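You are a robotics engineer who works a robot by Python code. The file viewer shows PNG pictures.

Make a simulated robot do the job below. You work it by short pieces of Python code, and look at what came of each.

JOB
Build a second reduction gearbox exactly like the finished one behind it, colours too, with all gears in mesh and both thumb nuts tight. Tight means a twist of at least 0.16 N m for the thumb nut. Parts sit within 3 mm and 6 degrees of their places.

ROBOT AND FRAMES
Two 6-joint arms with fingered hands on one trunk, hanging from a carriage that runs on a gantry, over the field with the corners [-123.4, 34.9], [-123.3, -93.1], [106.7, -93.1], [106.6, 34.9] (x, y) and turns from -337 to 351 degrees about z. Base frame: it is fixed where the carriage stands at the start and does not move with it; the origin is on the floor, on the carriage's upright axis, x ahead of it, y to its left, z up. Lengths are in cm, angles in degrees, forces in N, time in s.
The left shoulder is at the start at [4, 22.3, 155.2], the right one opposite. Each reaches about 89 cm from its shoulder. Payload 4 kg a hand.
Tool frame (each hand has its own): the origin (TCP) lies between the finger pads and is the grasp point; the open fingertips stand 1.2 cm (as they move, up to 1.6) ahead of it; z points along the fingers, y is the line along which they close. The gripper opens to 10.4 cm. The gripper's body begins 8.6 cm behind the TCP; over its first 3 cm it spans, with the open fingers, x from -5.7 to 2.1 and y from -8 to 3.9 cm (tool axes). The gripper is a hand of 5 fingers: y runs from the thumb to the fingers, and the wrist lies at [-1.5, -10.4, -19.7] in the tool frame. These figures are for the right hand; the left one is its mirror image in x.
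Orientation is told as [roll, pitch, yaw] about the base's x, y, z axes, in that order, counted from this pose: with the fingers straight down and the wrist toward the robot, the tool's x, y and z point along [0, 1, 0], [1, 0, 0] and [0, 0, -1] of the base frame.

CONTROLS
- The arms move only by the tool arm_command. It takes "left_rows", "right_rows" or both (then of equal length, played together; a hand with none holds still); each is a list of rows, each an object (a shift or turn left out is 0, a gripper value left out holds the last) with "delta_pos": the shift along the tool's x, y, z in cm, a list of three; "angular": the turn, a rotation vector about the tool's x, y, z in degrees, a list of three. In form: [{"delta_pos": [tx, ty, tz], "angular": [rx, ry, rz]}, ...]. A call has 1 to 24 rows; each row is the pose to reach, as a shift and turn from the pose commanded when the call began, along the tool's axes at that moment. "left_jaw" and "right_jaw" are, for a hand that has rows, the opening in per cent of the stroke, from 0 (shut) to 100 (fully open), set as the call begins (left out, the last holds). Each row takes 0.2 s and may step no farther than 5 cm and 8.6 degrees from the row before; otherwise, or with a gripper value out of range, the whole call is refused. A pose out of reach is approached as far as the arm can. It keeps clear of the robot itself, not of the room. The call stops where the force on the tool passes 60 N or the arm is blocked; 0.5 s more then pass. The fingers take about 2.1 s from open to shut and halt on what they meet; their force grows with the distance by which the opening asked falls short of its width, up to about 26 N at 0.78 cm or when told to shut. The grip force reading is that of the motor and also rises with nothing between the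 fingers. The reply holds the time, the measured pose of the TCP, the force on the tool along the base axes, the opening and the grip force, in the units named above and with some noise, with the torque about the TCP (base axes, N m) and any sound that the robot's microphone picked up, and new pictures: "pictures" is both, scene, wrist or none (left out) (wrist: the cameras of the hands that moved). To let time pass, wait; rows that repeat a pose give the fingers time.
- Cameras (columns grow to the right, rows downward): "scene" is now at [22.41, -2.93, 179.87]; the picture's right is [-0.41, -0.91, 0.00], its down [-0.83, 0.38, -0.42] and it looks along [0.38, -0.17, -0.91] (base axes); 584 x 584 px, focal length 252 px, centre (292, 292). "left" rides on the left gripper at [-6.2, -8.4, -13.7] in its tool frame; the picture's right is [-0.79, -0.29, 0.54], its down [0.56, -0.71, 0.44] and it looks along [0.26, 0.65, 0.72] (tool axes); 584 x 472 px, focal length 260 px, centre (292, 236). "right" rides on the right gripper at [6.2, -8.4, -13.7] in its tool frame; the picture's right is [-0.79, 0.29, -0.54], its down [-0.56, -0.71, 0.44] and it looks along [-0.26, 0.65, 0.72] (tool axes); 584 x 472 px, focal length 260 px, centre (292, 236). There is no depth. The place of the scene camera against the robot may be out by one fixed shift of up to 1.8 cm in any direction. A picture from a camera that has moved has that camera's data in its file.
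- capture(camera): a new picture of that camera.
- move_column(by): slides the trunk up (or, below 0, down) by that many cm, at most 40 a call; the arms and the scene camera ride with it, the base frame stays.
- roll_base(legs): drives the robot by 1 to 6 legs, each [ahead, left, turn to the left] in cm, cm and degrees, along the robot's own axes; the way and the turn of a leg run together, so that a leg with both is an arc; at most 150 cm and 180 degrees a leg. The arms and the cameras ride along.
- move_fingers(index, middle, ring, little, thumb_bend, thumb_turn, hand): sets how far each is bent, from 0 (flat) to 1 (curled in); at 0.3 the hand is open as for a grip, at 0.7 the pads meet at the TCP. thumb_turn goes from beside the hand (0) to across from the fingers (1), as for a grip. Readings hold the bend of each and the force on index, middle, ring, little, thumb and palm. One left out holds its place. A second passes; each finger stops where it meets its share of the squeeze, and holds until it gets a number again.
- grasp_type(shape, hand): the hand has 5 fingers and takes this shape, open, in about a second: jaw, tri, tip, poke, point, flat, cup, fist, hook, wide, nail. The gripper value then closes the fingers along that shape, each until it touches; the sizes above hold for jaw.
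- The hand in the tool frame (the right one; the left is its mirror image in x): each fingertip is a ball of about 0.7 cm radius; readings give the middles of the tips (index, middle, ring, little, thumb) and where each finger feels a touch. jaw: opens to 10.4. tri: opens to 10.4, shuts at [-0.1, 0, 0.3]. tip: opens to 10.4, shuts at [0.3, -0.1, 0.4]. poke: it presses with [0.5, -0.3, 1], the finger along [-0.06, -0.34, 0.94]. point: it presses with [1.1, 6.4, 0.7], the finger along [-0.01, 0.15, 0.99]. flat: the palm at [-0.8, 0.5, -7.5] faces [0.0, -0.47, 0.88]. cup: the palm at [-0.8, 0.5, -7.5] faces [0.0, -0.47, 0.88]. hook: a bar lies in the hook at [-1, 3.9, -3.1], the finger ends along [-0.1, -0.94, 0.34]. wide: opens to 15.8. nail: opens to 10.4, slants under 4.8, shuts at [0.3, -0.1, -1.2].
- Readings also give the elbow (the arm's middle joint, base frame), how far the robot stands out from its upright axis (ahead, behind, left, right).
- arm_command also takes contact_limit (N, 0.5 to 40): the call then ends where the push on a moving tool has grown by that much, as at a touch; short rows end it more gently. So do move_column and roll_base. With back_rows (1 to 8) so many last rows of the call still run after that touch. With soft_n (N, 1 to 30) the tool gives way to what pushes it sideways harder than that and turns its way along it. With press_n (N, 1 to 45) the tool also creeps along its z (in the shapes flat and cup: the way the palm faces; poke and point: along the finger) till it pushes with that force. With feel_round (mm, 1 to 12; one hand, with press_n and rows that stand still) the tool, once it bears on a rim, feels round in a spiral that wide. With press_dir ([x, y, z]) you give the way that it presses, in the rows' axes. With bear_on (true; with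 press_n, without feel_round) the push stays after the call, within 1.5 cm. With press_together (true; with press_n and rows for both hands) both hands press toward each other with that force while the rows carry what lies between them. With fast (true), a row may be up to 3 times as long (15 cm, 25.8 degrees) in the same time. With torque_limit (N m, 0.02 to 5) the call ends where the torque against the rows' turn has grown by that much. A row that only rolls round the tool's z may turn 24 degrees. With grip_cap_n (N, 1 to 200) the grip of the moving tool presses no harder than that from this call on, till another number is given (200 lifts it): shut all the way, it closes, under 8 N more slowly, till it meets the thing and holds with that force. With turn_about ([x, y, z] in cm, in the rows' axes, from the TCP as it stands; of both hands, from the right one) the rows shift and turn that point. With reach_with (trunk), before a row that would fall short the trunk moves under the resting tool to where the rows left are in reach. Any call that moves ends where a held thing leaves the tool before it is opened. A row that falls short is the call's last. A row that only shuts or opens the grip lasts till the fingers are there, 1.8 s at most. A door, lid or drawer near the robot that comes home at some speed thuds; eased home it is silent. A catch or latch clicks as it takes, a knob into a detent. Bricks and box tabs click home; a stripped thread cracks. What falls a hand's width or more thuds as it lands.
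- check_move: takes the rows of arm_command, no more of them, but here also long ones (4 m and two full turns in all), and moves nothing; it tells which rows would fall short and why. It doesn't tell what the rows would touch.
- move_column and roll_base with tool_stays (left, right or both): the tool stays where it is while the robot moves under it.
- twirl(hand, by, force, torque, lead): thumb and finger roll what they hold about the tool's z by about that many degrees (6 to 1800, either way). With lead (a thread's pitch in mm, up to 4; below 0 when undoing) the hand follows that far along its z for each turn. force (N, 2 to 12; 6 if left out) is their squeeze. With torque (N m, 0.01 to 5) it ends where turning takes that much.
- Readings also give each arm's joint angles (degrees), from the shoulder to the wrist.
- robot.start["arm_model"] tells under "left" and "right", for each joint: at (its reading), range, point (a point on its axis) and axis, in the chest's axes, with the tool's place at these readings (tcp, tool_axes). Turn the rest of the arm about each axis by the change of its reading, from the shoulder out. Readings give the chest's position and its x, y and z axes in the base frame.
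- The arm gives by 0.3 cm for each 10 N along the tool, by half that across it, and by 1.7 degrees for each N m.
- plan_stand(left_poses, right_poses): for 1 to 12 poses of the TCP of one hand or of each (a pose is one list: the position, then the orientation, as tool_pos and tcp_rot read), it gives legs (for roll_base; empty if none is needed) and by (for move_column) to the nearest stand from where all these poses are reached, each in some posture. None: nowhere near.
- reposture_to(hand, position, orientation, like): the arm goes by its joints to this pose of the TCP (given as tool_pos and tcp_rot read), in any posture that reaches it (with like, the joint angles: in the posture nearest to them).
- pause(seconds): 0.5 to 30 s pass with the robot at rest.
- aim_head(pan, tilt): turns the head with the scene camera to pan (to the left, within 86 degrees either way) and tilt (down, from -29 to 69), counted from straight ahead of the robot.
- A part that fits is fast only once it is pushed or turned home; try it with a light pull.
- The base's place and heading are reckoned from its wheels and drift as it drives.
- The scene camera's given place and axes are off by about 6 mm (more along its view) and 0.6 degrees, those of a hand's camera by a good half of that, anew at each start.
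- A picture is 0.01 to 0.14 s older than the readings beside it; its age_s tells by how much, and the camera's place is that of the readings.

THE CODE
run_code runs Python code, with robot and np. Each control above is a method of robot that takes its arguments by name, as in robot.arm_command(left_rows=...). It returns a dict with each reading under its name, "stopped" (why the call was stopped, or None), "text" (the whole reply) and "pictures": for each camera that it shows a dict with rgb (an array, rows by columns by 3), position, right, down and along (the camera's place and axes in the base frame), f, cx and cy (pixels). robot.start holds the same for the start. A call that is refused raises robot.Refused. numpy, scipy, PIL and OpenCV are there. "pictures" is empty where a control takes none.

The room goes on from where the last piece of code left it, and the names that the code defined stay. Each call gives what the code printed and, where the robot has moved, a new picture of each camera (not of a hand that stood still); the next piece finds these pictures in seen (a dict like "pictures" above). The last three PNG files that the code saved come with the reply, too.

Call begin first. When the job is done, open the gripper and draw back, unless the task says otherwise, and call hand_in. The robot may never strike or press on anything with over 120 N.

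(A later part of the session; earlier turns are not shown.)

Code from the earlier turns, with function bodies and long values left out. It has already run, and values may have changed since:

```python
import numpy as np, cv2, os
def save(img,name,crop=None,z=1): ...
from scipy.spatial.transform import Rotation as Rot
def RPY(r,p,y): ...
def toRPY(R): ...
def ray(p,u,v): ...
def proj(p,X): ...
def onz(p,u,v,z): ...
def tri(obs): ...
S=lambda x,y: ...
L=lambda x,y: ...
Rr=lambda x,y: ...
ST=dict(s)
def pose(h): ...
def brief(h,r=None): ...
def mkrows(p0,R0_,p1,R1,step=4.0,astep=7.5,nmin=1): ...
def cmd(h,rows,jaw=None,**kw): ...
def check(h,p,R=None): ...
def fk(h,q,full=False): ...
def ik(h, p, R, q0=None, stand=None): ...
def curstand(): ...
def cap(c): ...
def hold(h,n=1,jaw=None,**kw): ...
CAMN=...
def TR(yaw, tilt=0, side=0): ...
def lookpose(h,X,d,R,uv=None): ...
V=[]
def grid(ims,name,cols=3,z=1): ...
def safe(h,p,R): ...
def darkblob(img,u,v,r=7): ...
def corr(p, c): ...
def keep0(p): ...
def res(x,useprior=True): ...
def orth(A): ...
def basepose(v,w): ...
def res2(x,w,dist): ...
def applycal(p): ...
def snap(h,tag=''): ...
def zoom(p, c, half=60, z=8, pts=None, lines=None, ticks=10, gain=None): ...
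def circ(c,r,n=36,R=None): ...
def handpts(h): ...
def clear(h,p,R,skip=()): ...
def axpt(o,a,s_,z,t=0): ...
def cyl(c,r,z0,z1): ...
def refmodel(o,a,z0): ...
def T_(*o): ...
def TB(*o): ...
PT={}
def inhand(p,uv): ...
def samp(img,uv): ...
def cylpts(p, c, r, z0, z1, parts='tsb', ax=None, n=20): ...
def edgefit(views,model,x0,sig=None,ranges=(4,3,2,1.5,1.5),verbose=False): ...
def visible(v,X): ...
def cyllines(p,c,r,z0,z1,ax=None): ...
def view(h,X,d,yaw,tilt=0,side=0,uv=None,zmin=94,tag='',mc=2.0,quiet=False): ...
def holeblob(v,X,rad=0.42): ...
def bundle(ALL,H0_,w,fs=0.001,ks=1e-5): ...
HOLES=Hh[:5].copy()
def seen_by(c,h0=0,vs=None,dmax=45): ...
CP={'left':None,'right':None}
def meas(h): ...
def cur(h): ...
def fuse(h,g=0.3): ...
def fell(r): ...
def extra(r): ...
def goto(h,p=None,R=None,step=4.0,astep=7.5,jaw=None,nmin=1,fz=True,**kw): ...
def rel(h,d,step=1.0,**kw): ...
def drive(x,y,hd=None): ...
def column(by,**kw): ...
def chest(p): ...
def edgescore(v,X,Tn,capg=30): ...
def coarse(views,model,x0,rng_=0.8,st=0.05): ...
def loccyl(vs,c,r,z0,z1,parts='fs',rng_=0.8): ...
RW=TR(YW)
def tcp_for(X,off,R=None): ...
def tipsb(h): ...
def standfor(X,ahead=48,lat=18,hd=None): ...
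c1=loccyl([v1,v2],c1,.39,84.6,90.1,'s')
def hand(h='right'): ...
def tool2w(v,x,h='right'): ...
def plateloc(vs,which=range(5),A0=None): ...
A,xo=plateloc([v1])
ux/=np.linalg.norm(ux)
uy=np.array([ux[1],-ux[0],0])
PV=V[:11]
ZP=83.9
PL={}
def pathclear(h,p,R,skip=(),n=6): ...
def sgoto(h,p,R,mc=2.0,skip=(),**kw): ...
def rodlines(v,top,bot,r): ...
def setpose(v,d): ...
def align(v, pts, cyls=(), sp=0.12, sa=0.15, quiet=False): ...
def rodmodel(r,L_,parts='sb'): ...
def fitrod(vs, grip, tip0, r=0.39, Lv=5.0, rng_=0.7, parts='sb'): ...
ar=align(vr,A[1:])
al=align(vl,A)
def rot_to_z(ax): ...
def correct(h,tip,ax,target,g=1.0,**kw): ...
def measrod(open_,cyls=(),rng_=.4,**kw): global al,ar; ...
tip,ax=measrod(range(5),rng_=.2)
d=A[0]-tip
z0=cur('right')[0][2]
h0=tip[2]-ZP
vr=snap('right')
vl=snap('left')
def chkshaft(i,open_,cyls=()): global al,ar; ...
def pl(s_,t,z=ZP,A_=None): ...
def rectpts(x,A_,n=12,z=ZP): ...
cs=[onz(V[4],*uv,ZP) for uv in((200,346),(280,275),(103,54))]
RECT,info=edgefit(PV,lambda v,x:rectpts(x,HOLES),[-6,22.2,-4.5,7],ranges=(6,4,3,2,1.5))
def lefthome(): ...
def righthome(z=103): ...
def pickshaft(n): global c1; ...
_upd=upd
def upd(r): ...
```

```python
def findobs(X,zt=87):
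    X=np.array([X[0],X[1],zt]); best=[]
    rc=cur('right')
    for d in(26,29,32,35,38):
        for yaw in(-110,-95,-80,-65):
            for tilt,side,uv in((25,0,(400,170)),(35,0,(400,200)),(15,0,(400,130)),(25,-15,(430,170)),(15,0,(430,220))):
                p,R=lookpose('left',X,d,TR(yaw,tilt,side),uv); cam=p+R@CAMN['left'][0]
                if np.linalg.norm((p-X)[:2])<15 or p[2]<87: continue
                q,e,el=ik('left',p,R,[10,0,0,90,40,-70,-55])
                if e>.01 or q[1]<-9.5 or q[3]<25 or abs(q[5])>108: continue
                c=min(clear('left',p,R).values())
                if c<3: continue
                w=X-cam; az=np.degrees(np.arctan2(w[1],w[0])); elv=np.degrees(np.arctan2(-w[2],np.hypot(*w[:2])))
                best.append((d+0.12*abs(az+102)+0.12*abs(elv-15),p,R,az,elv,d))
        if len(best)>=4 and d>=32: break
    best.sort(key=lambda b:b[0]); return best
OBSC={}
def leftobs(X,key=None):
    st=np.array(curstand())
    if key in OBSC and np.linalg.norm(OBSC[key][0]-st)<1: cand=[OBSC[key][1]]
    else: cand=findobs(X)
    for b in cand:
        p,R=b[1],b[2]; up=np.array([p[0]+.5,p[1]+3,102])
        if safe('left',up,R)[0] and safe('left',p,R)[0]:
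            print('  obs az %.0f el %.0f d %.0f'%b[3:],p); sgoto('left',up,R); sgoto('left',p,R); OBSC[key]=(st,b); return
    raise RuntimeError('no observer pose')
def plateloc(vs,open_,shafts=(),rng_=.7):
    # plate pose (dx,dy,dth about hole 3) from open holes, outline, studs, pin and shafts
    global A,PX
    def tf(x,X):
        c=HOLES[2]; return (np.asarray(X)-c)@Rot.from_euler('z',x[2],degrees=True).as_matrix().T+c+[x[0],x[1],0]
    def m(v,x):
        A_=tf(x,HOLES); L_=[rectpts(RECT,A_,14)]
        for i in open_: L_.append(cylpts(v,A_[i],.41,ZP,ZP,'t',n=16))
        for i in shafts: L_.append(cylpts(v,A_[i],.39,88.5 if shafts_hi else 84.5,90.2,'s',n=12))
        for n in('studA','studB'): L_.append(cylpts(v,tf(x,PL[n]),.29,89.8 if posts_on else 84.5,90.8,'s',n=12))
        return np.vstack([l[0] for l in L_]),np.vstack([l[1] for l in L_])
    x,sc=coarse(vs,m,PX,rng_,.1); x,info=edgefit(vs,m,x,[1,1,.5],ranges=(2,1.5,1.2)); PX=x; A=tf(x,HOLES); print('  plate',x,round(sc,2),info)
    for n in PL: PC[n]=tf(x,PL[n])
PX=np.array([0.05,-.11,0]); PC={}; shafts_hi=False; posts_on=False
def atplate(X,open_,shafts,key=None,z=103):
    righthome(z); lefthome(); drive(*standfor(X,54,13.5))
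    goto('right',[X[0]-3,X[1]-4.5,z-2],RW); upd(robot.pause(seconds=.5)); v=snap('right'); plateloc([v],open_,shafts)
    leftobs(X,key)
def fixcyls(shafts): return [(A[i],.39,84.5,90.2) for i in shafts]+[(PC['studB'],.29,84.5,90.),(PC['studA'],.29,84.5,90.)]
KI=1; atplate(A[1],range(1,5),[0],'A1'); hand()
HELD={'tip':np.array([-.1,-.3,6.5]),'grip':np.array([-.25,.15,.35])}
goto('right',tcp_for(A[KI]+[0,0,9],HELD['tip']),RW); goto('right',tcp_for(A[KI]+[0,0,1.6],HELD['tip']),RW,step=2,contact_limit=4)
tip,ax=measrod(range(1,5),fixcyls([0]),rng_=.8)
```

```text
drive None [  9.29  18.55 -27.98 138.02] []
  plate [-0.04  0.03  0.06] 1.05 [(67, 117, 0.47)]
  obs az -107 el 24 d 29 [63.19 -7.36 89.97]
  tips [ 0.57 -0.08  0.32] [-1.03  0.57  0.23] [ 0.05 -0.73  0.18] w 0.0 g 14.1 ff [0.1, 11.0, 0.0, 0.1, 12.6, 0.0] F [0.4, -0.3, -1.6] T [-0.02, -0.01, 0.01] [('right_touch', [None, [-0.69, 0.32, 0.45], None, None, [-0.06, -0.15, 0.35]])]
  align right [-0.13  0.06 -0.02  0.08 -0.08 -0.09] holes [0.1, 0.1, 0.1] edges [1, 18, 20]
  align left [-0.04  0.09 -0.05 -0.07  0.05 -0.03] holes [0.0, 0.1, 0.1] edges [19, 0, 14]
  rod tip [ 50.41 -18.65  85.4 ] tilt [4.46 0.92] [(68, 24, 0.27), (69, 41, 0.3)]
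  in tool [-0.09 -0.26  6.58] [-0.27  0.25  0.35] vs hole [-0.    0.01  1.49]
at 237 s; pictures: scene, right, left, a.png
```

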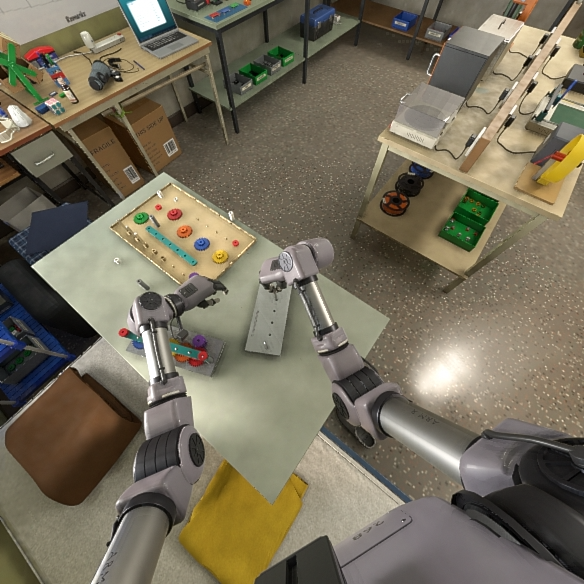

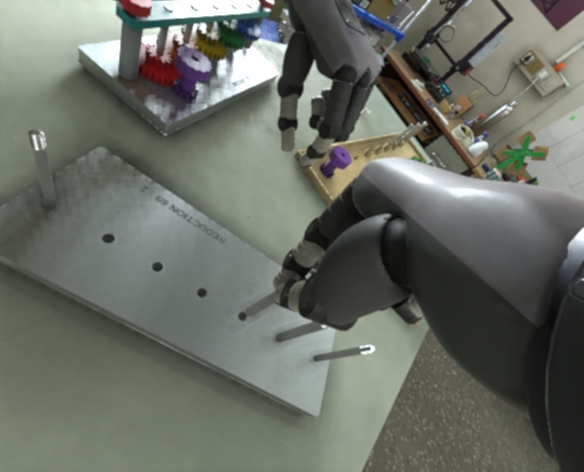

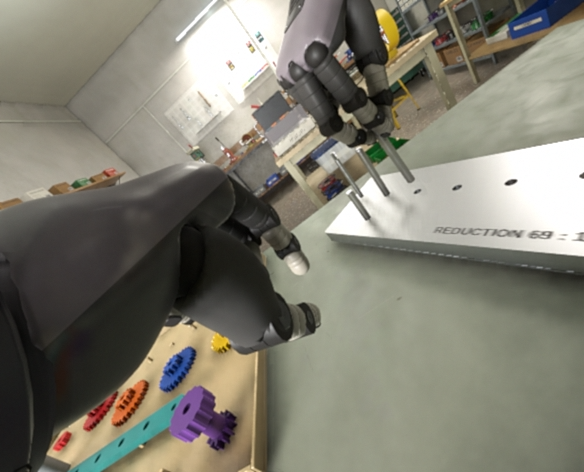

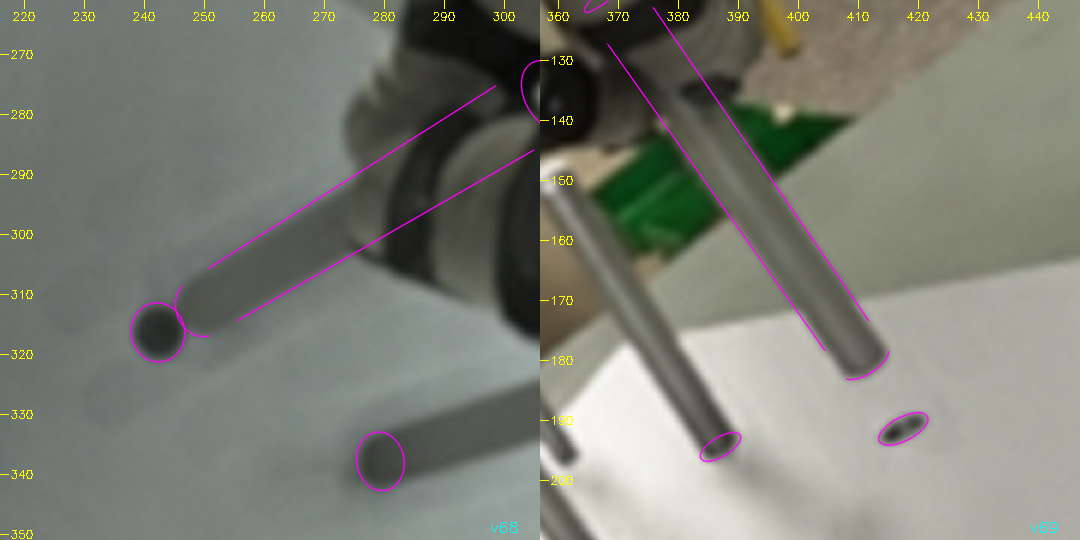

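```python
def insertshaft(tip,ax):
    open_=range(KI,5); cy=fixcyls(range(KI))
    for it in range(3):
        correct('right',tip,ax,A[KI]+[0,0,1.3],0.95 if it==0 else .7)
        tip,ax=measrod(open_,cy,rng_=.2)
        if np.hypot(*(tip-A[KI])[:2])<.12 and np.degrees(np.arccos(ax[2]))<1.3: break
    else: raise RuntimeError('not aligned')
    d=A[KI]-tip; h0=tip[2]-ZP; z0=cur('right')[0][2]
    rel('right',[d[0],d[1],-(h0-.5)],step=.5)
    r=rel('right',[0,0,-2.4],step=0.2,contact_limit=5); hand()
    depth=z0-cur('right')[0][2]-h0; print('depth',depth,'tcp',cur('right')[0])
    if not(r['stopped'] and depth>1.1): raise RuntimeError('depth')
    hold('right',1,jaw=22); rel('right',[0,0,5],step=1.5,contact_limit=4)
    goto('right',A[KI]+[-3,-4,14],RW)
    return chkshaft(KI,range(KI+1,5),cy)
insertshaft(tip,ax)
```

```text
align right [-0.11  0.07  0.03  0.01  0.02  0.05] holes [0.1, 0.1, 0.1] edges [1, 12, 20]
  align left [-0.03  0.09 -0.05 -0.07  0.05 -0.03] holes [0.0, 0.2, 0.1] edges [17, 0, 14]
  rod tip [ 50.49 -18.55  85.28] tilt [-1.21 -1.13] [(70, 25, 0.19), (71, 42, 0.32)]
  in tool [-0.07 -0.11  6.58] [-0.28  0.19  0.35] vs hole [0.08 0.11 1.37]
  align right [-0.12  0.05  0.05  0.06 -0.01 -0.04] holes [0.1, 0.1, 0.1] edges [0, 11, 17]
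  align left [-0.03  0.09 -0.05 -0.06  0.05 -0.03] holes [0.0, 0.1, 0.1] edges [17, 0, 14]
  rod tip [ 50.37 -18.63  85.14] tilt [-0.23 -0.76] [(72, 25, 0.29), (73, 42, 0.33)]
  in tool [-0.06 -0.12  6.61] [-0.31  0.18  0.35] vs hole [-0.04  0.03  1.23]
   ["stopped in row 13 (right hand): the force on the tool changed by as much as was asked; the commanded pose now lies on the row's line, as far along as the tool got"]
STOPPED stopped in row 13 (right hand): the force on the tool changed by as much as was asked; the commanded pose now lies on the row's line, as far along as the tool got
  tips [ 0.57 -0.07  0.25] [-1.03  0.57  0.23] [ 0.08 -0.73  0.16] w 0.0 g 14.3 ff [0.0, 13.1, 0.0, 0.0, 13.4, 0.1] F [-0.2, 0.5, 1.2] T [0.0, 0.02, -0.01] [('right_touch', [None, [-0.58, 0.31, 0.49], None, None, [-0.06, -0.22, 0.18]])]
depth 1.4086764723992502 tcp [ 50.27 -18.6   89.09]
  align right [-0.05  0.01 -0.02  0.   -0.04 -0.06] holes [0.1, 0.1, 0.1] edges [7, 9, 0]
  align left [-0.04  0.05 -0.05 -0.05  0.05 -0.04] holes [0.3, 0.1] edges [17, 0, 14]
top [ 50.42 -18.66  90.27] [ 0.01 -0.01] [(74, 38, 0.3), (75, 39, 0.33)]
at 249 s; pictures: scene, right, a.png
```

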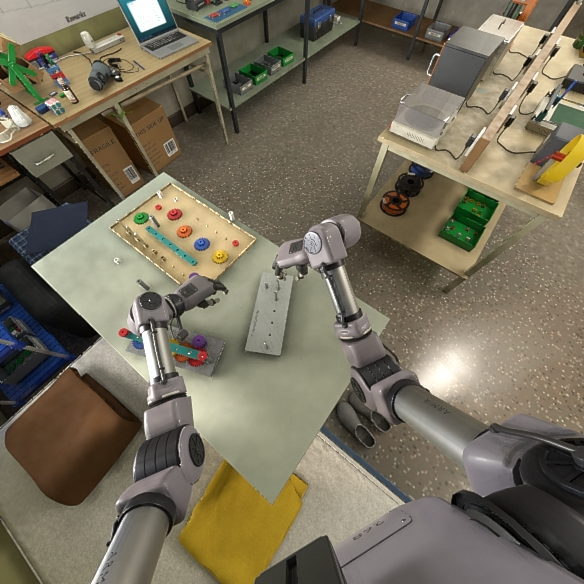

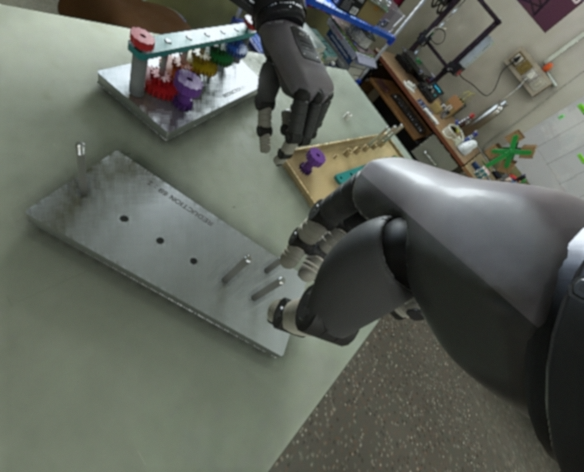

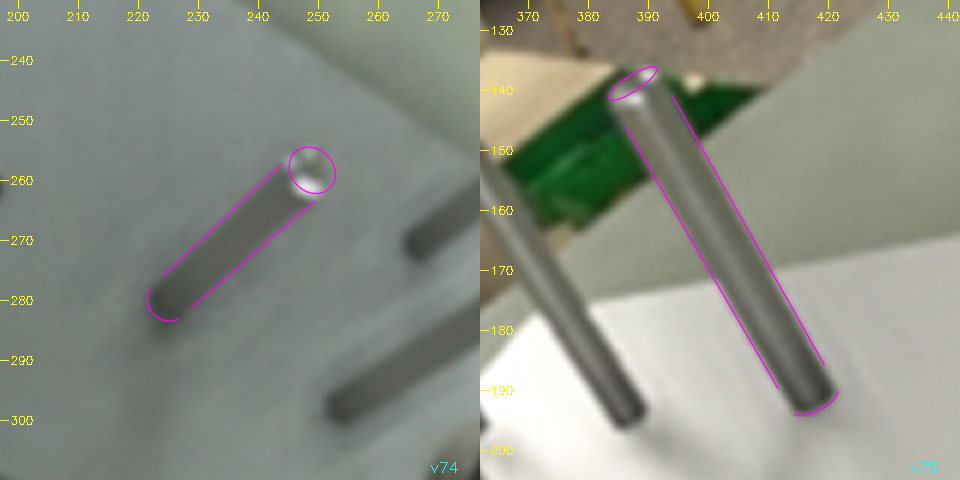

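```python
def hovershaft(k):
    global KI,HELD
    KI=k; ff=ST['right_finger forces']
    if ff[4]<4: raise RuntimeError('no grip')
    atplate(A[k],range(k,5),range(k),'A%d'%k); hand()
    HELD={'tip':np.array([-.1,-.3,6.5]),'grip':np.array([-.25,.15,.35])}
    goto('right',tcp_for(A[KI]+[0,0,9],HELD['tip']),RW); goto('right',tcp_for(A[KI]+[0,0,1.6],HELD['tip']),RW,step=2,contact_limit=4)
    return measrod(range(k,5),fixcyls(range(k)),rng_=.8)
pickshaft('sh3'); os.replace('a.png','b.png')
tip,ax=hovershaft(2)
```

```text
drive None [ 64.39  33.68 -27.98 138.11] []
skip 65 10 0 [108.79 -16.03  94.5 ] {'table': 10.6, 'ref': 31.6, 'plate': 35.9, 'tray': 2.8} [  61.57    8.83    0.     19.43   49.91  -91.32 -104.3 ] right hand would fall short: row 1 (row 1: the arm is stretched; short by 0.8 cm and 2.0 degrees; the last pose is in re
loc [104.05  -6.4 ] shift [ 0.38 -0.03] score 1.0 [(76, 19, 0.3)]
  tips [0.6  0.72 0.38] [-1.02 -0.11  0.03] [-0.09 -0.72  0.2 ] w 0.07 g 13.5 ff [7.6, 0.0, 0.0, 0.1, 11.4, 0.0] F [-2.1, -0.2, 0.0] T [0.01, -0.01, 0.0] [('right_touch', [[0.3, 0.53, 0.36], None, None, None, [-0.15, -0.22, 0.21]])]
  tips [0.59 0.52 0.28] [-0.99 -0.09  0.03] [ 0.08  0.01 -0.05] w 0.02 g 9.9 ff [8.1, 9.7, 0.1, 0.1, 4.4, 0.0] F [-0.2, 0.5, 0.2] T [-0.01, 0.0, 0.0] [('right_touch', [[0.24, 0.88, -0.28], [-0.53, 0.82, -0.31], None, None, [-0.2, 0.44, -0.08]])]
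drive None [  7.32  21.85 -27.72 138.18] []
  plate [-0.02 -0.02 -0.02] 0.93 [(79, 104, 0.45)]
  obs az -124 el 45 d 38 [ 65.24  -6.02 102.93]
  tips [0.62 0.57 0.43] [-0.95 -0.07  0.08] [ 0.12 -0.07  0.16] w 0.01 g 10.0 ff [10.5, 9.9, 0.1, 0.0, 7.7, 0.0] F [-0.2, -0.4, -0.7] T [-0.04, -0.01, 0.01] [('right_touch', [[0.32, 0.78, -0.14], [-0.46, 0.75, -0.29], None, None, [0.02, 0.43, 0.14]])]
  align right [-0.03  0.02 -0.01 -0.02  0.01  0.08] holes [0.0, 0.0] edges [17, 1, 13, 20]
  align left [ 0.01 -0.03 -0.   -0.02 -0.02 -0.04] holes [0.0, 0.0, 0.0] edges [20, 20, 20, 20]
  rod tip [ 48.04 -15.13  84.89] tilt [ 8.51 -0.33] [(80, 14, 0.23), (81, 3, 0.69)]
  in tool [ 0.2  -0.66  7.14] [-0.31  0.18  0.35] vs hole [-0.44  0.04  0.99]
at 280 s; pictures: scene, right, left, b.png, a.png
```

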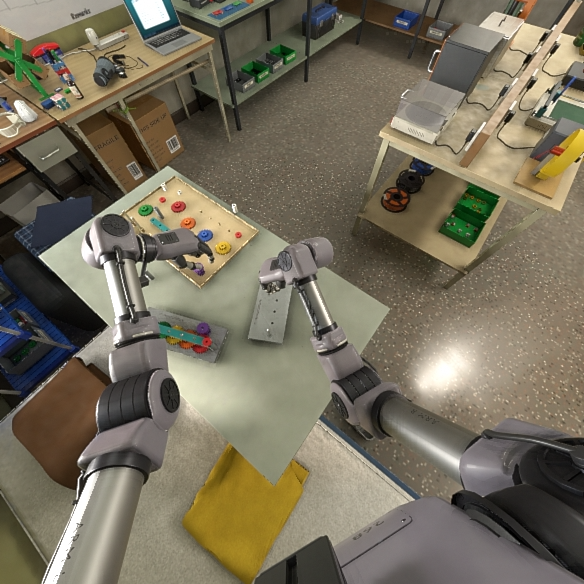

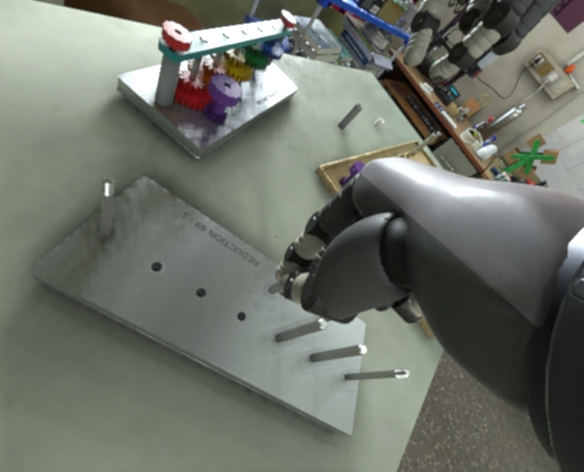

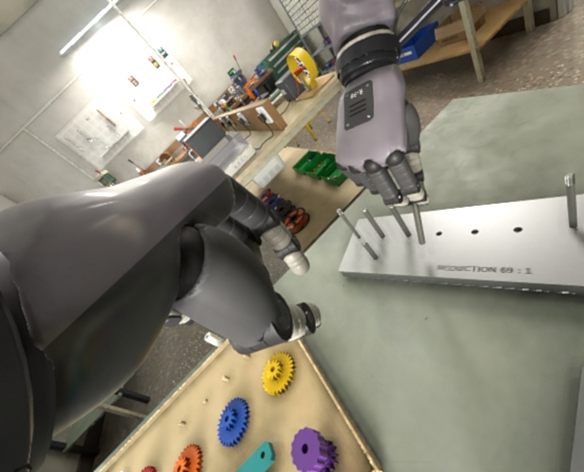

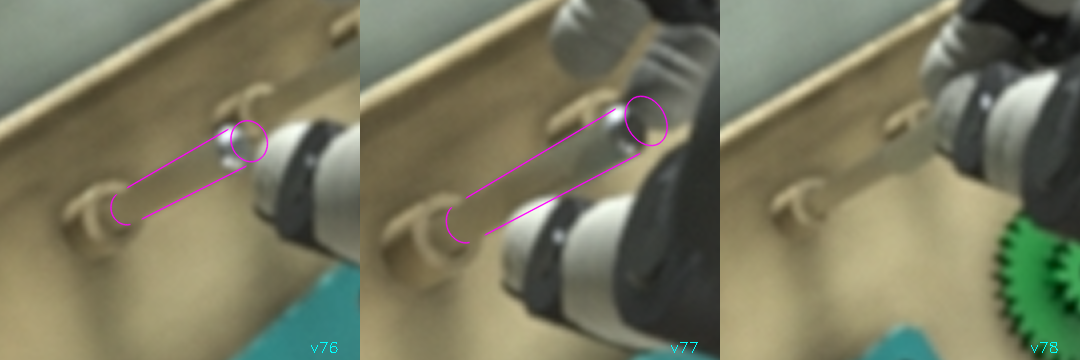

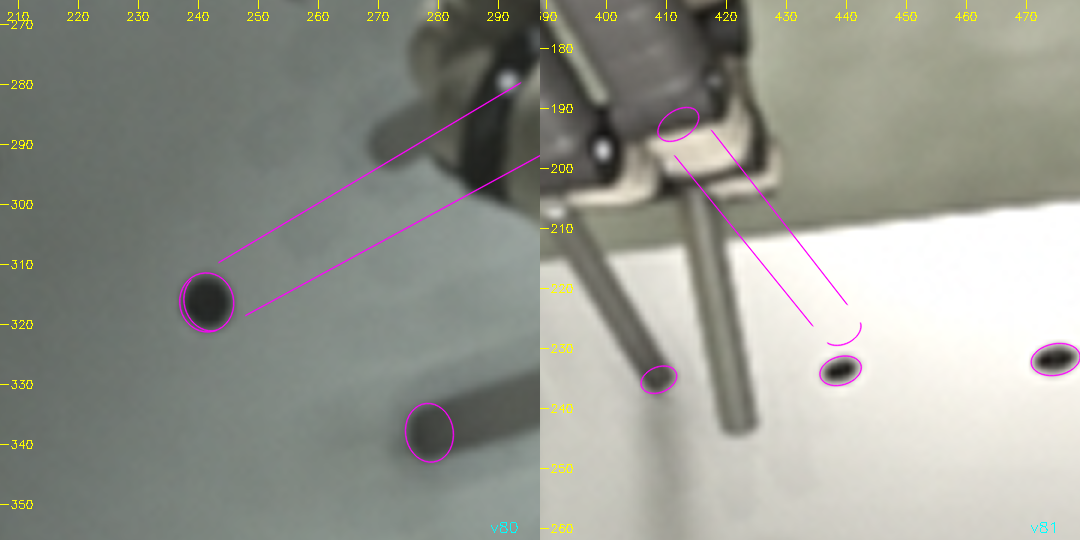

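```python
t0,e=tri([(ar,272.5,289.5),(al,422,243)]); print(t0,e,(t0-ar['pt'])@ar['Rt'])
tip,ax=fitrod([ar,al],tool2w(ar,[0,.75,0]),t0,rng_=.4,Lv=4.5)
HELD['tip']=(tip-ar['pt'])@ar['Rt']; a=ax@ar['Rt']; HELD['grip']=HELD['tip']+a*(HELD['tip'][2]-.35)/-a[2]; print(HELD,np.degrees(np.arccos(ax[2])))
grid([zoom(v,tip+[0,0,2],45,6,lines=rodlines(v,tip+ax*7.8,tip,.4)+[circ(a,.42) for a in A]) for v in(ar,al)],'a.png',2)
dR=rot_to_z(ax); p,R=cur('right'); pn=A[2]+[0,0,1.5]+dR@(p-tip); print(pn,toRPY(dR@R),ik('right',pn,dR@R),check('right',pn,dR@R)[:200])
```

```text
[ 51.48 -14.73  85.72] [[0.1, 0.0], [0.1, 0.0]] [-1.11  2.53  6.31]
code38:44: RuntimeWarning: invalid value encountered in divide
  sc=sc+(edgescore(v,X[None]+G[:,None]*w[None,:,None],Tn[None])*wt).sum(1)/wt.sum()
  rod tip [ 51.19 -15.17  85.19] tilt [-13.35   3.33] [(80, 0, None), (81, 42, 0.22)]
{'tip': array([-1.37,  2.06,  6.84]), 'grip': array([-0.29,  0.91,  0.35])} 13.50317414242316
[ 47.62 -15.36  92.62] [ 9.35  9.84 30.03] (array([ 26.62,  -7.37,   0.  ,  82.23,  20.39, -98.59, -46.22]), np.float64(2.8134664944805723e-11), array([ 21.99, -17.88, -29.15])) every row is in reach
right fingertips at the last pose, as now bent (base frame): [[47.8, -14.6, 92.2], [47.9, -16.4, 92.3], [50.0, -18.4, 98.6], [50.6, -19.9, 98.8], [47.5, -15.4, 92.4]]
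at 280 s; pictures: scene, a.png
```

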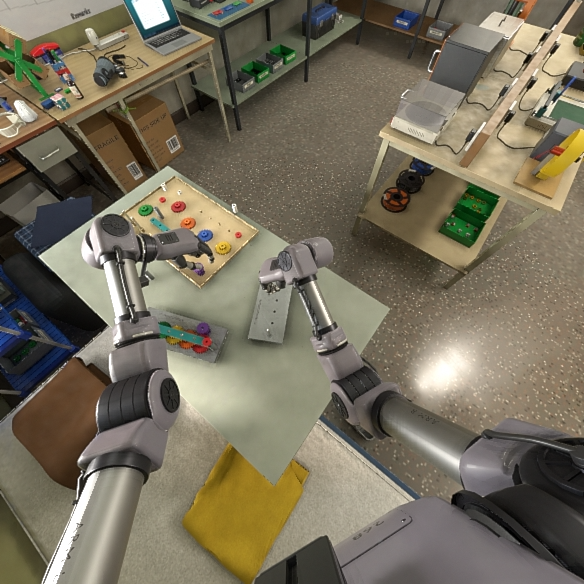

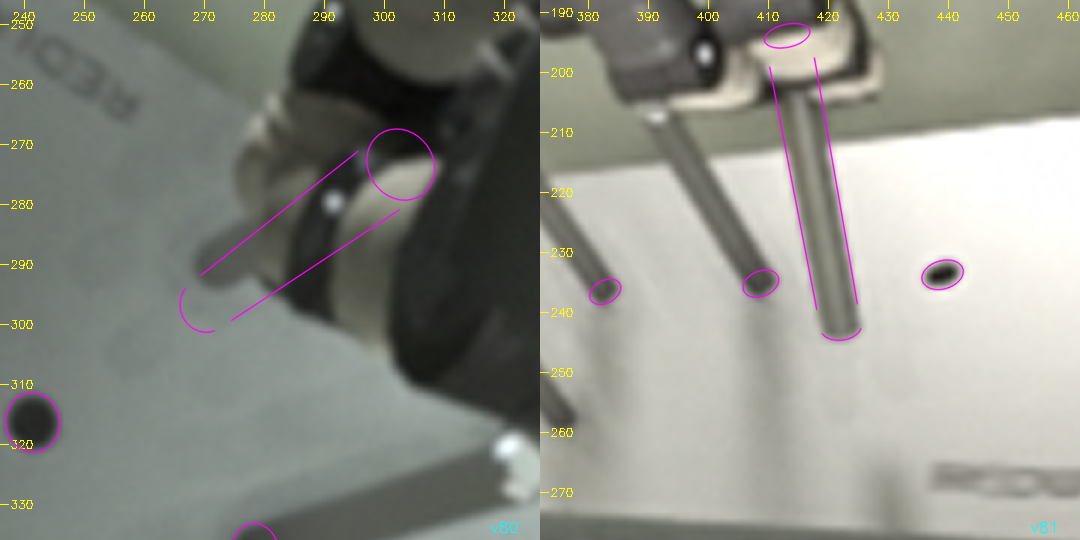

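```python
BODY=np.array([(584,180),(480,170),(400,152),(365,155),(345,178),(322,200),(318,250),(305,285),(305,325),(340,350),(400,325),(440,375),(520,440),(530,472),(584,472)],np.float32)
def handmask(p):
    if 'mask' in p: return p['mask']
    h=p['cam']; M=np.zeros((472,584),np.uint8); fl=(lambda a:a) if h=='right' else (lambda a:np.stack([584-np.asarray(a)[...,0],np.asarray(a)[...,1]],-1))
    cv2.fillPoly(M,[fl(BODY).astype(np.int32)],1)
    uv=proj(p,p['pt']+p['tips'][h]@p['Rt'].T)
    for i,(off,end,w) in {0:((16,-22),(350,190),13),1:((16,-22),(365,215),13),4:((26,6),(340,310),17)}.items():
        a=fl(uv[i]); b=a+off; P_=fl(np.array([a,b,end])).round().astype(int)
        cv2.circle(M,tuple(P_[0].tolist()),w-1,1,-1); cv2.line(M,tuple(P_[0].tolist()),tuple(P_[1].tolist()),1,2*w-2); cv2.line(M,tuple(P_[1].tolist()),tuple(P_[2].tolist()),1,2*w+6)
    p['mask']=M; return M
def inhand(p,uv):
    if p['cam']=='scene' or p.get('nomask'): return np.zeros(len(uv),bool)
    M=handmask(p); return M[np.clip(uv[:,1].astype(int),0,471),np.clip(uv[:,0].astype(int),0,583)]>0
tip,ax=fitrod([ar,al],tool2w(ar,[-.1,.85,-.2]),t0,rng_=.2,Lv=4.5)
HELD['tip']=(tip-ar['pt'])@ar['Rt']; a=ax@ar['Rt']; HELD['grip']=HELD['tip']+a*(HELD['tip'][2]-.35)/-a[2]; print(HELD,np.degrees(np.arccos(ax[2])))
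im=ar['rgb'].copy(); im[handmask(ar)>0]//=2; im2=al['rgb'].copy(); im2[handmask(al)>0]//=2; grid([im,im2],'b.png',2)
dR=rot_to_z(ax); p,R=cur('right'); pn=A[2]+[0,0,1.6]+dR@(p-tip); print(toRPY(dR@R),check('right',pn,dR@R)[:100])
correct('right',tip,ax,A[2]+[0,0,1.6]); hand()
tip,ax=measrod(range(2,5),fixcyls(range(2)),rng_=.3,Lv=4.5)
```

```text
rod tip [ 51.44 -14.75  85.72] tilt [-16.77  -0.11] [(80, 17, 0.2), (81, 42, 0.25)]
{'tip': array([-1.12,  2.49,  6.3 ]), 'grip': array([-0.27,  0.95,  0.35])} 16.314665456555158
[ 8.05 14.29 30.23] every row is in reach
right fingertips at the last pose, as now bent (base frame): [[47.8, -14.7, 91
  tips [0.6  0.68 0.29] [-0.99 -0.13  0.08] [ 0.12 -0.07  0.16] w 0.01 g 10.1 ff [10.3, 10.5, 0.0, 0.0, 7.4, 0.0] F [1.1, 0.8, 0.3] T [0.02, 0.0, -0.01] [('right_touch', [[0.29, 0.82, -0.15], [-0.51, 0.7, -0.36], None, None, [0.01, 0.28, 0.15]])]
  align right [-0.04 -0.04  0.11  0.02  0.07  0.01] holes [0.1, 0.1] edges [0, 0, 17, 20]
  align left [ 0.01 -0.03 -0.   -0.03 -0.02 -0.04] holes [0.0, 0.0, 0.1] edges [20, 20, 20, 20]
  rod tip [ 48.49 -15.27  85.46] tilt [-0.23 -0.42] [(82, 16, 0.31), (83, 42, 0.26)]
  in tool [-1.18  2.55  6.43] [-0.37  0.92  0.35] vs hole [ 0.01 -0.1   1.55]
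at 283 s; pictures: scene, right, b.png, a.png
```

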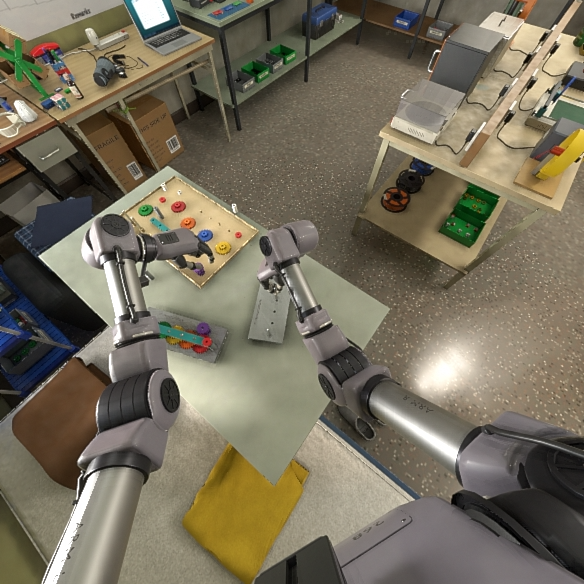

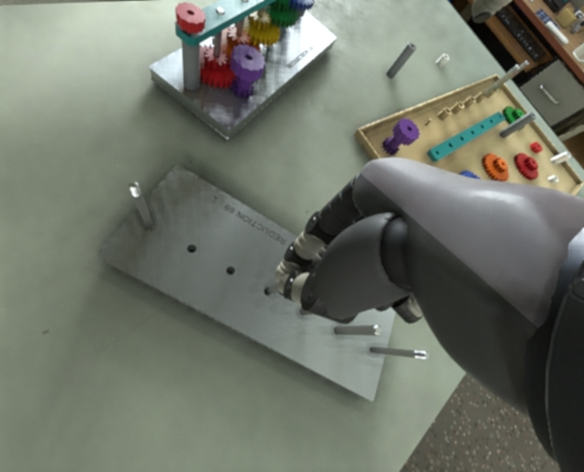

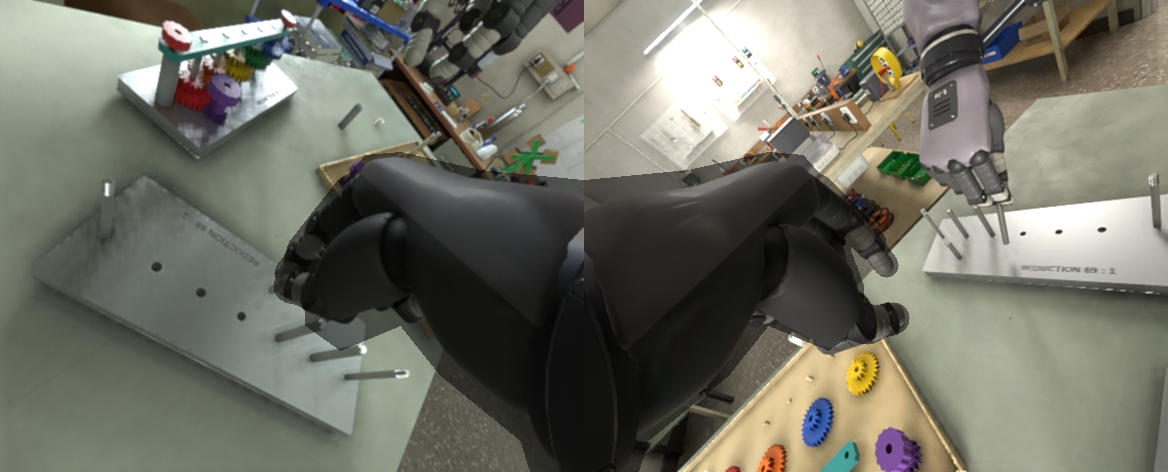

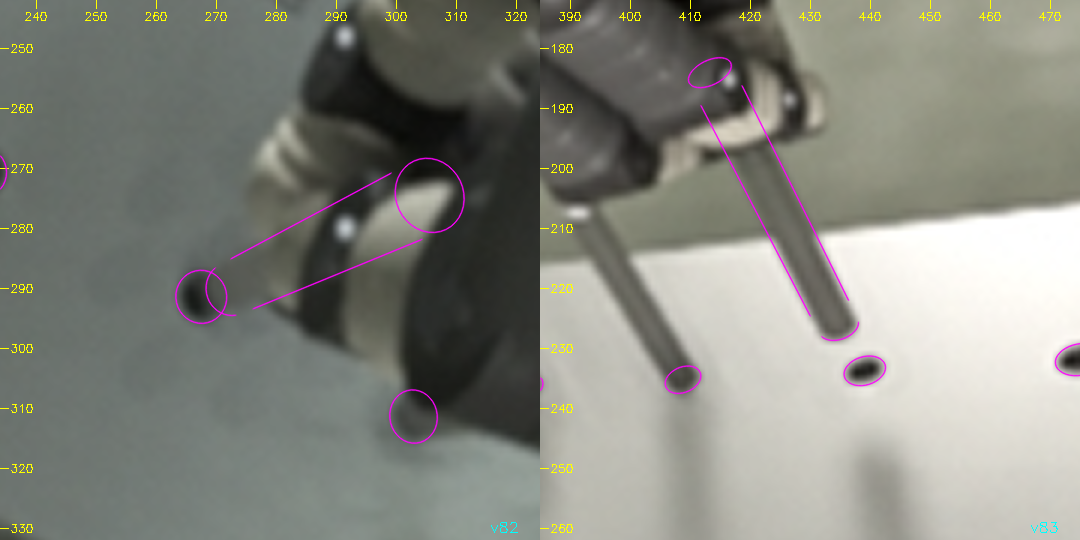

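```python
d=A[KI]-tip; h0=tip[2]-ZP; z0=cur('right')[0][2]
rel('right',[d[0],d[1],-(h0-.5)],step=.5)
r=rel('right',[0,0,-2.4],step=0.2,contact_limit=5); hand()
depth=z0-cur('right')[0][2]-h0; print('depth',depth,'tcp',cur('right')[0],ST['right_bend'])
r=upd(robot.pause(seconds=1)); print(r['right_mean force'])
vr=snap('right'); vl=snap('left'); grid([zoom(v,A[KI]+[0,0,2.5],45,6,lines=cyllines(v,A[KI],.4,ZP,ZP+6.5)) for v in(vr,vl)],'b.png',2)
```

```text
["stopped in row 13 (right hand): the force on the tool changed by as much as was asked; the commanded pose now lies on the row's line, as far along as the tool got"]
STOPPED stopped in row 13 (right hand): the force on the tool changed by as much as was asked; the commanded pose now lies on the row's line, as far along as the tool got
  tips [0.61 0.53 0.41] [-1.01 -0.25  0.08] [ 0.12 -0.07  0.16] w 0.01 g 13.7 ff [12.6, 12.0, 0.0, 0.0, 11.4, 0.0] F [-0.2, -1.0, 0.4] T [-0.03, -0.02, 0.03] [('right_touch', [[0.34, 0.66, -0.17], [-0.58, 0.71, -0.32], None, None, [-0.05, 0.33, 0.06]])]
depth 1.4903361504176758 tcp [ 47.7  -15.32  89.26] [0.7, 0.73, 1.0, 1.0, 0.71, 1.0]
[-0.09, -0.21, 0.55]
at 288 s; pictures: scene, right, b.png
```

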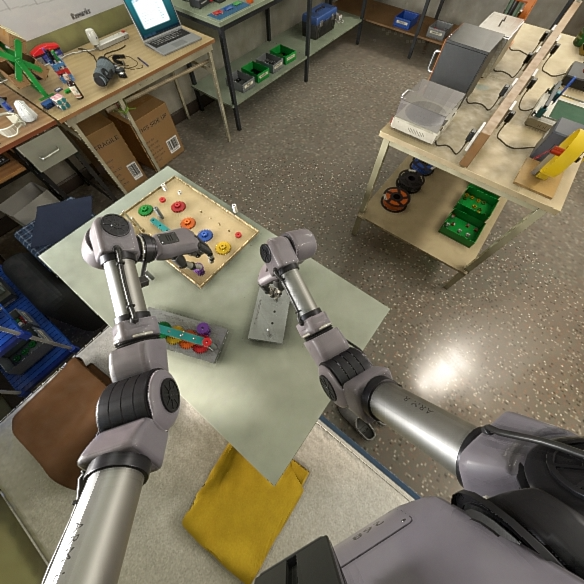

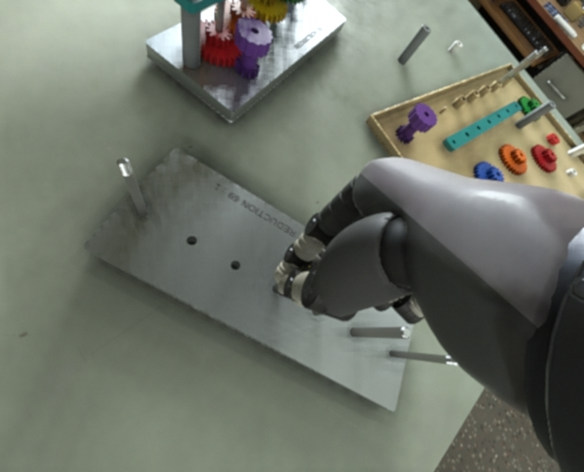

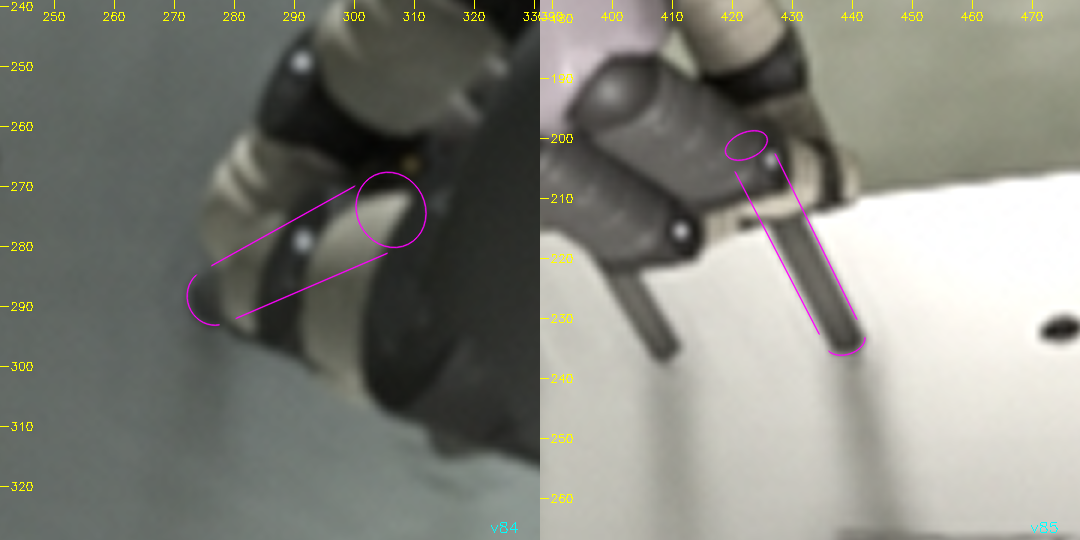

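```python
def mf(**k):
    r=upd(robot.move_fingers(hand='right',**k)); print(k,ST['right_bend'],extra(r)); hand(); return r
mf(thumb_bend=0.6)
for b in (0.67,0.64,0.58):
    mf(index=b)
    if np.linalg.norm(ST['right_force'])>9: break
```

```text
{'thumb_bend': 0.6} [0.71, 0.73, 1.0, 1.0, 0.6, 1.0] []
  tips [0.6  0.41 0.41] [-1.07 -0.23  0.15] [-0.4  -2.02  0.2 ] w 1.09 g 8.8 ff [8.9, 8.8, 0.1, 0.0, 0.0, 0.0] F [0.5, 0.2, -1.0] T [0.0, -0.03, 0.01] [('right_touch', [[0.18, 0.86, -0.32], [-0.56, 0.74, -0.39], None, None, None])]
{'index': 0.67} [0.67, 0.73, 1.0, 1.0, 0.6, 1.0] []
  tips [0.72 0.96 0.48] [-1.04 -0.42  0.02] [-0.3  -2.03  0.34] w 1.6 g 4.0 ff [4.3, 3.9, 0.1, 0.0, 0.0, 0.0] F [0.1, -0.3, -0.5] T [0.03, 0.07, 0.04] [('right_touch', [[0.17, 0.81, 0.32], [-0.5, 0.65, -0.36], None, None, None])]
{'index': 0.64} [0.63, 0.74, 1.0, 1.0, 0.6, 1.0] []
  tips [0.66 1.27 0.66] [-1.04 -0.42  0.02] [-0.29 -2.04  0.27] w 2.05 g 0.9 ff [0.7, 1.1, 0.0, 0.0, 0.1, 0.0] F [0.8, -0.8, 0.4] T [0.03, -0.02, -0.04] [('right_touch', [[0.2, 0.94, 0.61], [-0.43, 0.51, -0.29], None, None, None])]
{'index': 0.58} [0.58, 0.74, 1.0, 1.0, 0.6, 1.0] []
  tips [0.71 1.97 0.67] [-1.04 -0.42  0.02] [-0.31 -1.92  0.29] w 2.68 g 0.7 ff [0.0, 0.7, 0.1, 0.0, 0.1, 0.0] F [-0.2, -0.6, 1.1] T [-0.04, -0.02, 0.01] [('right_touch', [None, [-0.35, 0.52, -0.33], None, None, None])]
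at 293 s; pictures: scene, right
```

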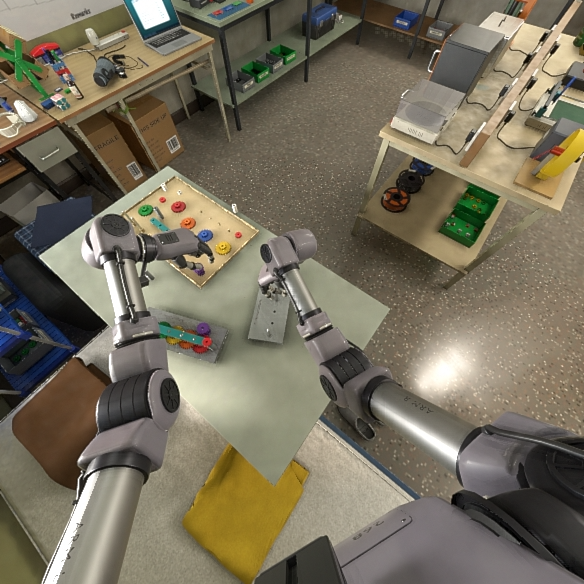

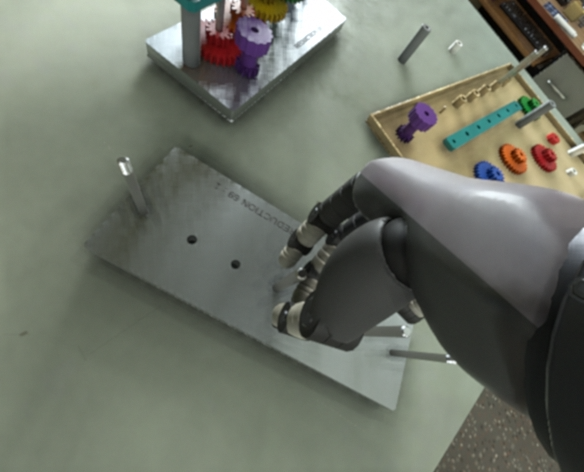

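```python
mf(index=0.5); CP['right']=None
rel('right',-ux*0.4,step=.2); hand()
rel('right',[0,0,5],step=1.0,contact_limit=3); hand()
goto('right',A[KI]+[-3,-4,14],RW,jaw=22); upd(robot.grasp_type(shape='tri',hand='right')); hold('right',1,jaw=22); hand()
chkshaft(KI,range(KI+1,5),fixcyls(range(KI)))
```

```text
{'index': 0.5} [0.51, 0.74, 1.0, 1.0, 0.6, 1.0] []
  tips [0.78 3.13 0.44] [-1.04 -0.42  0.02] [-0.31 -1.92  0.29] w 3.85 g 0.2 ff [0.0, 1.0, 0.0, 0.0, 0.0, 0.0] F [-0.3, -1.3, 0.4] T [0.02, 0.02, -0.01] [('right_touch', [None, [-0.4, 0.44, -0.3], None, None, None])]
  tips [0.76 3.35 0.38] [-1.04 -0.42  0.02] [-0.31 -1.92  0.29] w 3.95 g 0.0 ff [0.1, 0.1, 0.0, 0.0, 0.0, 0.1] F [-0.2, -0.6, 0.5] T [0.02, 0.06, -0.04] []
  tips [0.76 3.35 0.38] [-1.04 -0.42  0.02] [-0.31 -1.92  0.29] w 3.95 g 0.1 ff [0.0, 0.0, 0.1, 0.1, 0.1, 0.0] F [-0.4, 0.3, -0.5] T [-0.01, 0.0, 0.02] []
  tips [0.72 1.59 0.24] [-1.06  1.6   0.32] [ 0.04 -1.58  0.18] w 2.37 g 0.1 ff [0.1, 0.0, 0.0, 0.1, 0.0, 0.1] F [-0.4, -0.6, 0.7] T [0.01, -0.03, -0.03] []
  align right [-0.03 -0.04  0.   -0.04 -0.    0.02] holes [0.1, 0.0] edges [0, 20, 6, 0]
  align left [ 0.01 -0.03 -0.   -0.02 -0.02 -0.03] holes [0.0, 0.1] edges [20, 20, 20, 20]
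top [ 48.44 -15.21  90.34] [-0.04 -0.04] [(86, 39, 0.41), (87, 40, 0.34)]
at 302 s; pictures: scene, right, a.png
```

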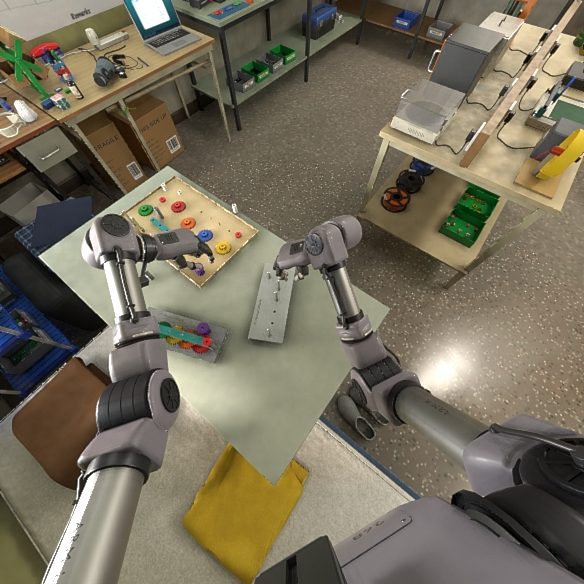

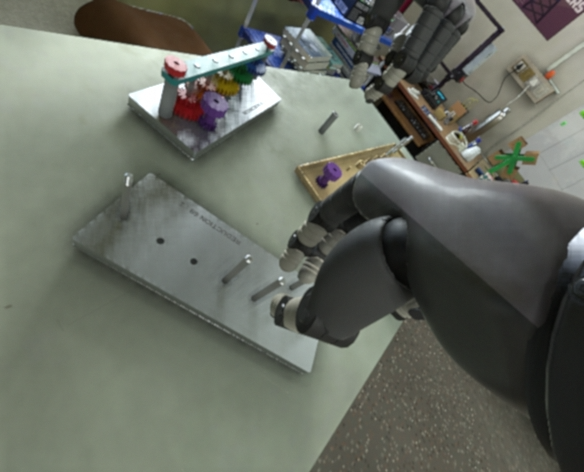

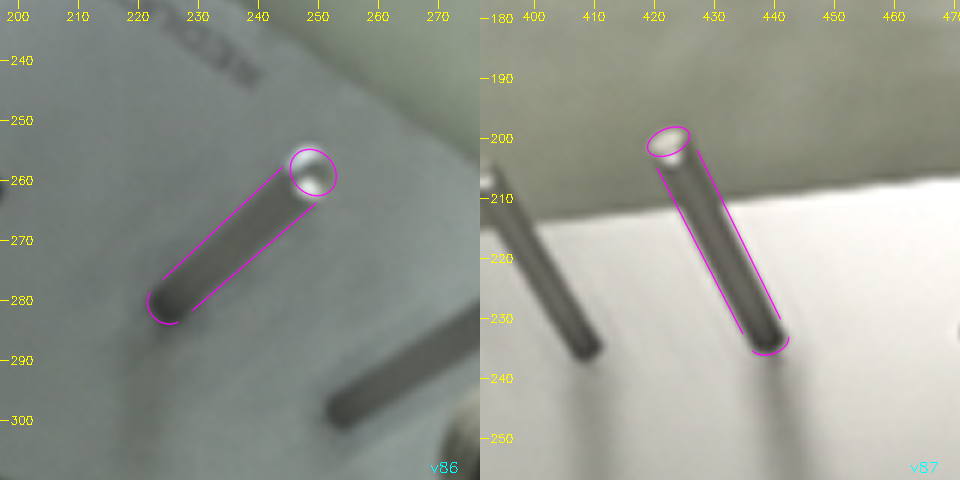

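```python
TOFF=np.zeros(3)
def twoviews(c,d=23,zmin=94.5,yaws=(70,60,50,0,-10)):
    for y in yaws:
        v=view('right',c,d,y,8,0,(200,190),zmin=zmin,quiet=True)
        if v: return v
    raise RuntimeError('no side view')
def pickshaft(n):
    global c1,TOFF
    c=PT[n]+TOFF; lefthome(); righthome(); x,y=standfor(c,48,17); drive(x,min(y,34))
    v1=twoviews(c-[0,0,2])
    g=tcp_for([c[0],c[1],88.7],[-0.15,-0.05,0.35]); goto('right',g+[-1,-1,6],RW,jaw=22); upd(robot.pause(seconds=.5)); v2=snap('right')
    c1=loccyl([v1,v2],c,.39,84.6,90.0,'s',0.6); TOFF=np.r_[(c1-PT[n])[:2],0]
    g=tcp_for([c1[0],c1[1],88.7],[-0.17,0,0.35]); goto('right',g+[0,0,3.5],RW)
    r=goto('right',g,RW,step=1.5,contact_limit=4,fz=False); v3=snap('right')
    if r['stopped']: raise RuntimeError('touch')
    hold('right',1,jaw=0,grip_cap_n=10); hold('right',2); hand()
    rel('right',[0,0,2.4],step=0.6,contact_limit=8); rel('right',[0,0,8],step=2); hand(); v4=snap('right')
    grid([zoom(v,[c1[0],c1[1],87],45,4,lines=cyllines(v,c1,.4,84,90.3),ticks=0) for v in(v1,v2,v3) if v]+[zoom(v4,(270,300),45,4,ticks=0)],'a.png',4)
pickshaft('sh4')
```

```text
drive None [ 74.02  31.24 -27.42 138.17] []
loc [108.87  -6.33] shift [0.24 0.16] score 1.14 [(88, 24, 0.31), (89, 20, 0.25)]
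  tips [0.67 0.12 0.28] [-1.04  0.63  0.4 ] [-0.07 -0.62  0.23] w 0.11 g 10.3 ff [0.0, 7.1, 0.0, 0.0, 8.4, 0.0] F [0.2, 0.0, 0.5] T [0.01, 0.02, 0.02] [('right_touch', [None, [-0.56, 0.34, 0.32], None, None, [-0.13, -0.24, 0.18]])]
  tips [0.67 0.12 0.28] [-1.04  0.63  0.4 ] [-0.07 -0.62  0.23] w 0.1 g 10.0 ff [0.1, 7.1, 0.1, 0.0, 8.4, 0.0] F [-0.2, 0.5, -0.4] T [-0.01, -0.04, -0.04] [('right_touch', [None, [-0.63, 0.4, 0.28], None, None, [-0.16, -0.23, 0.19]])]
at 321 s; pictures: scene, right, left, a.png
```

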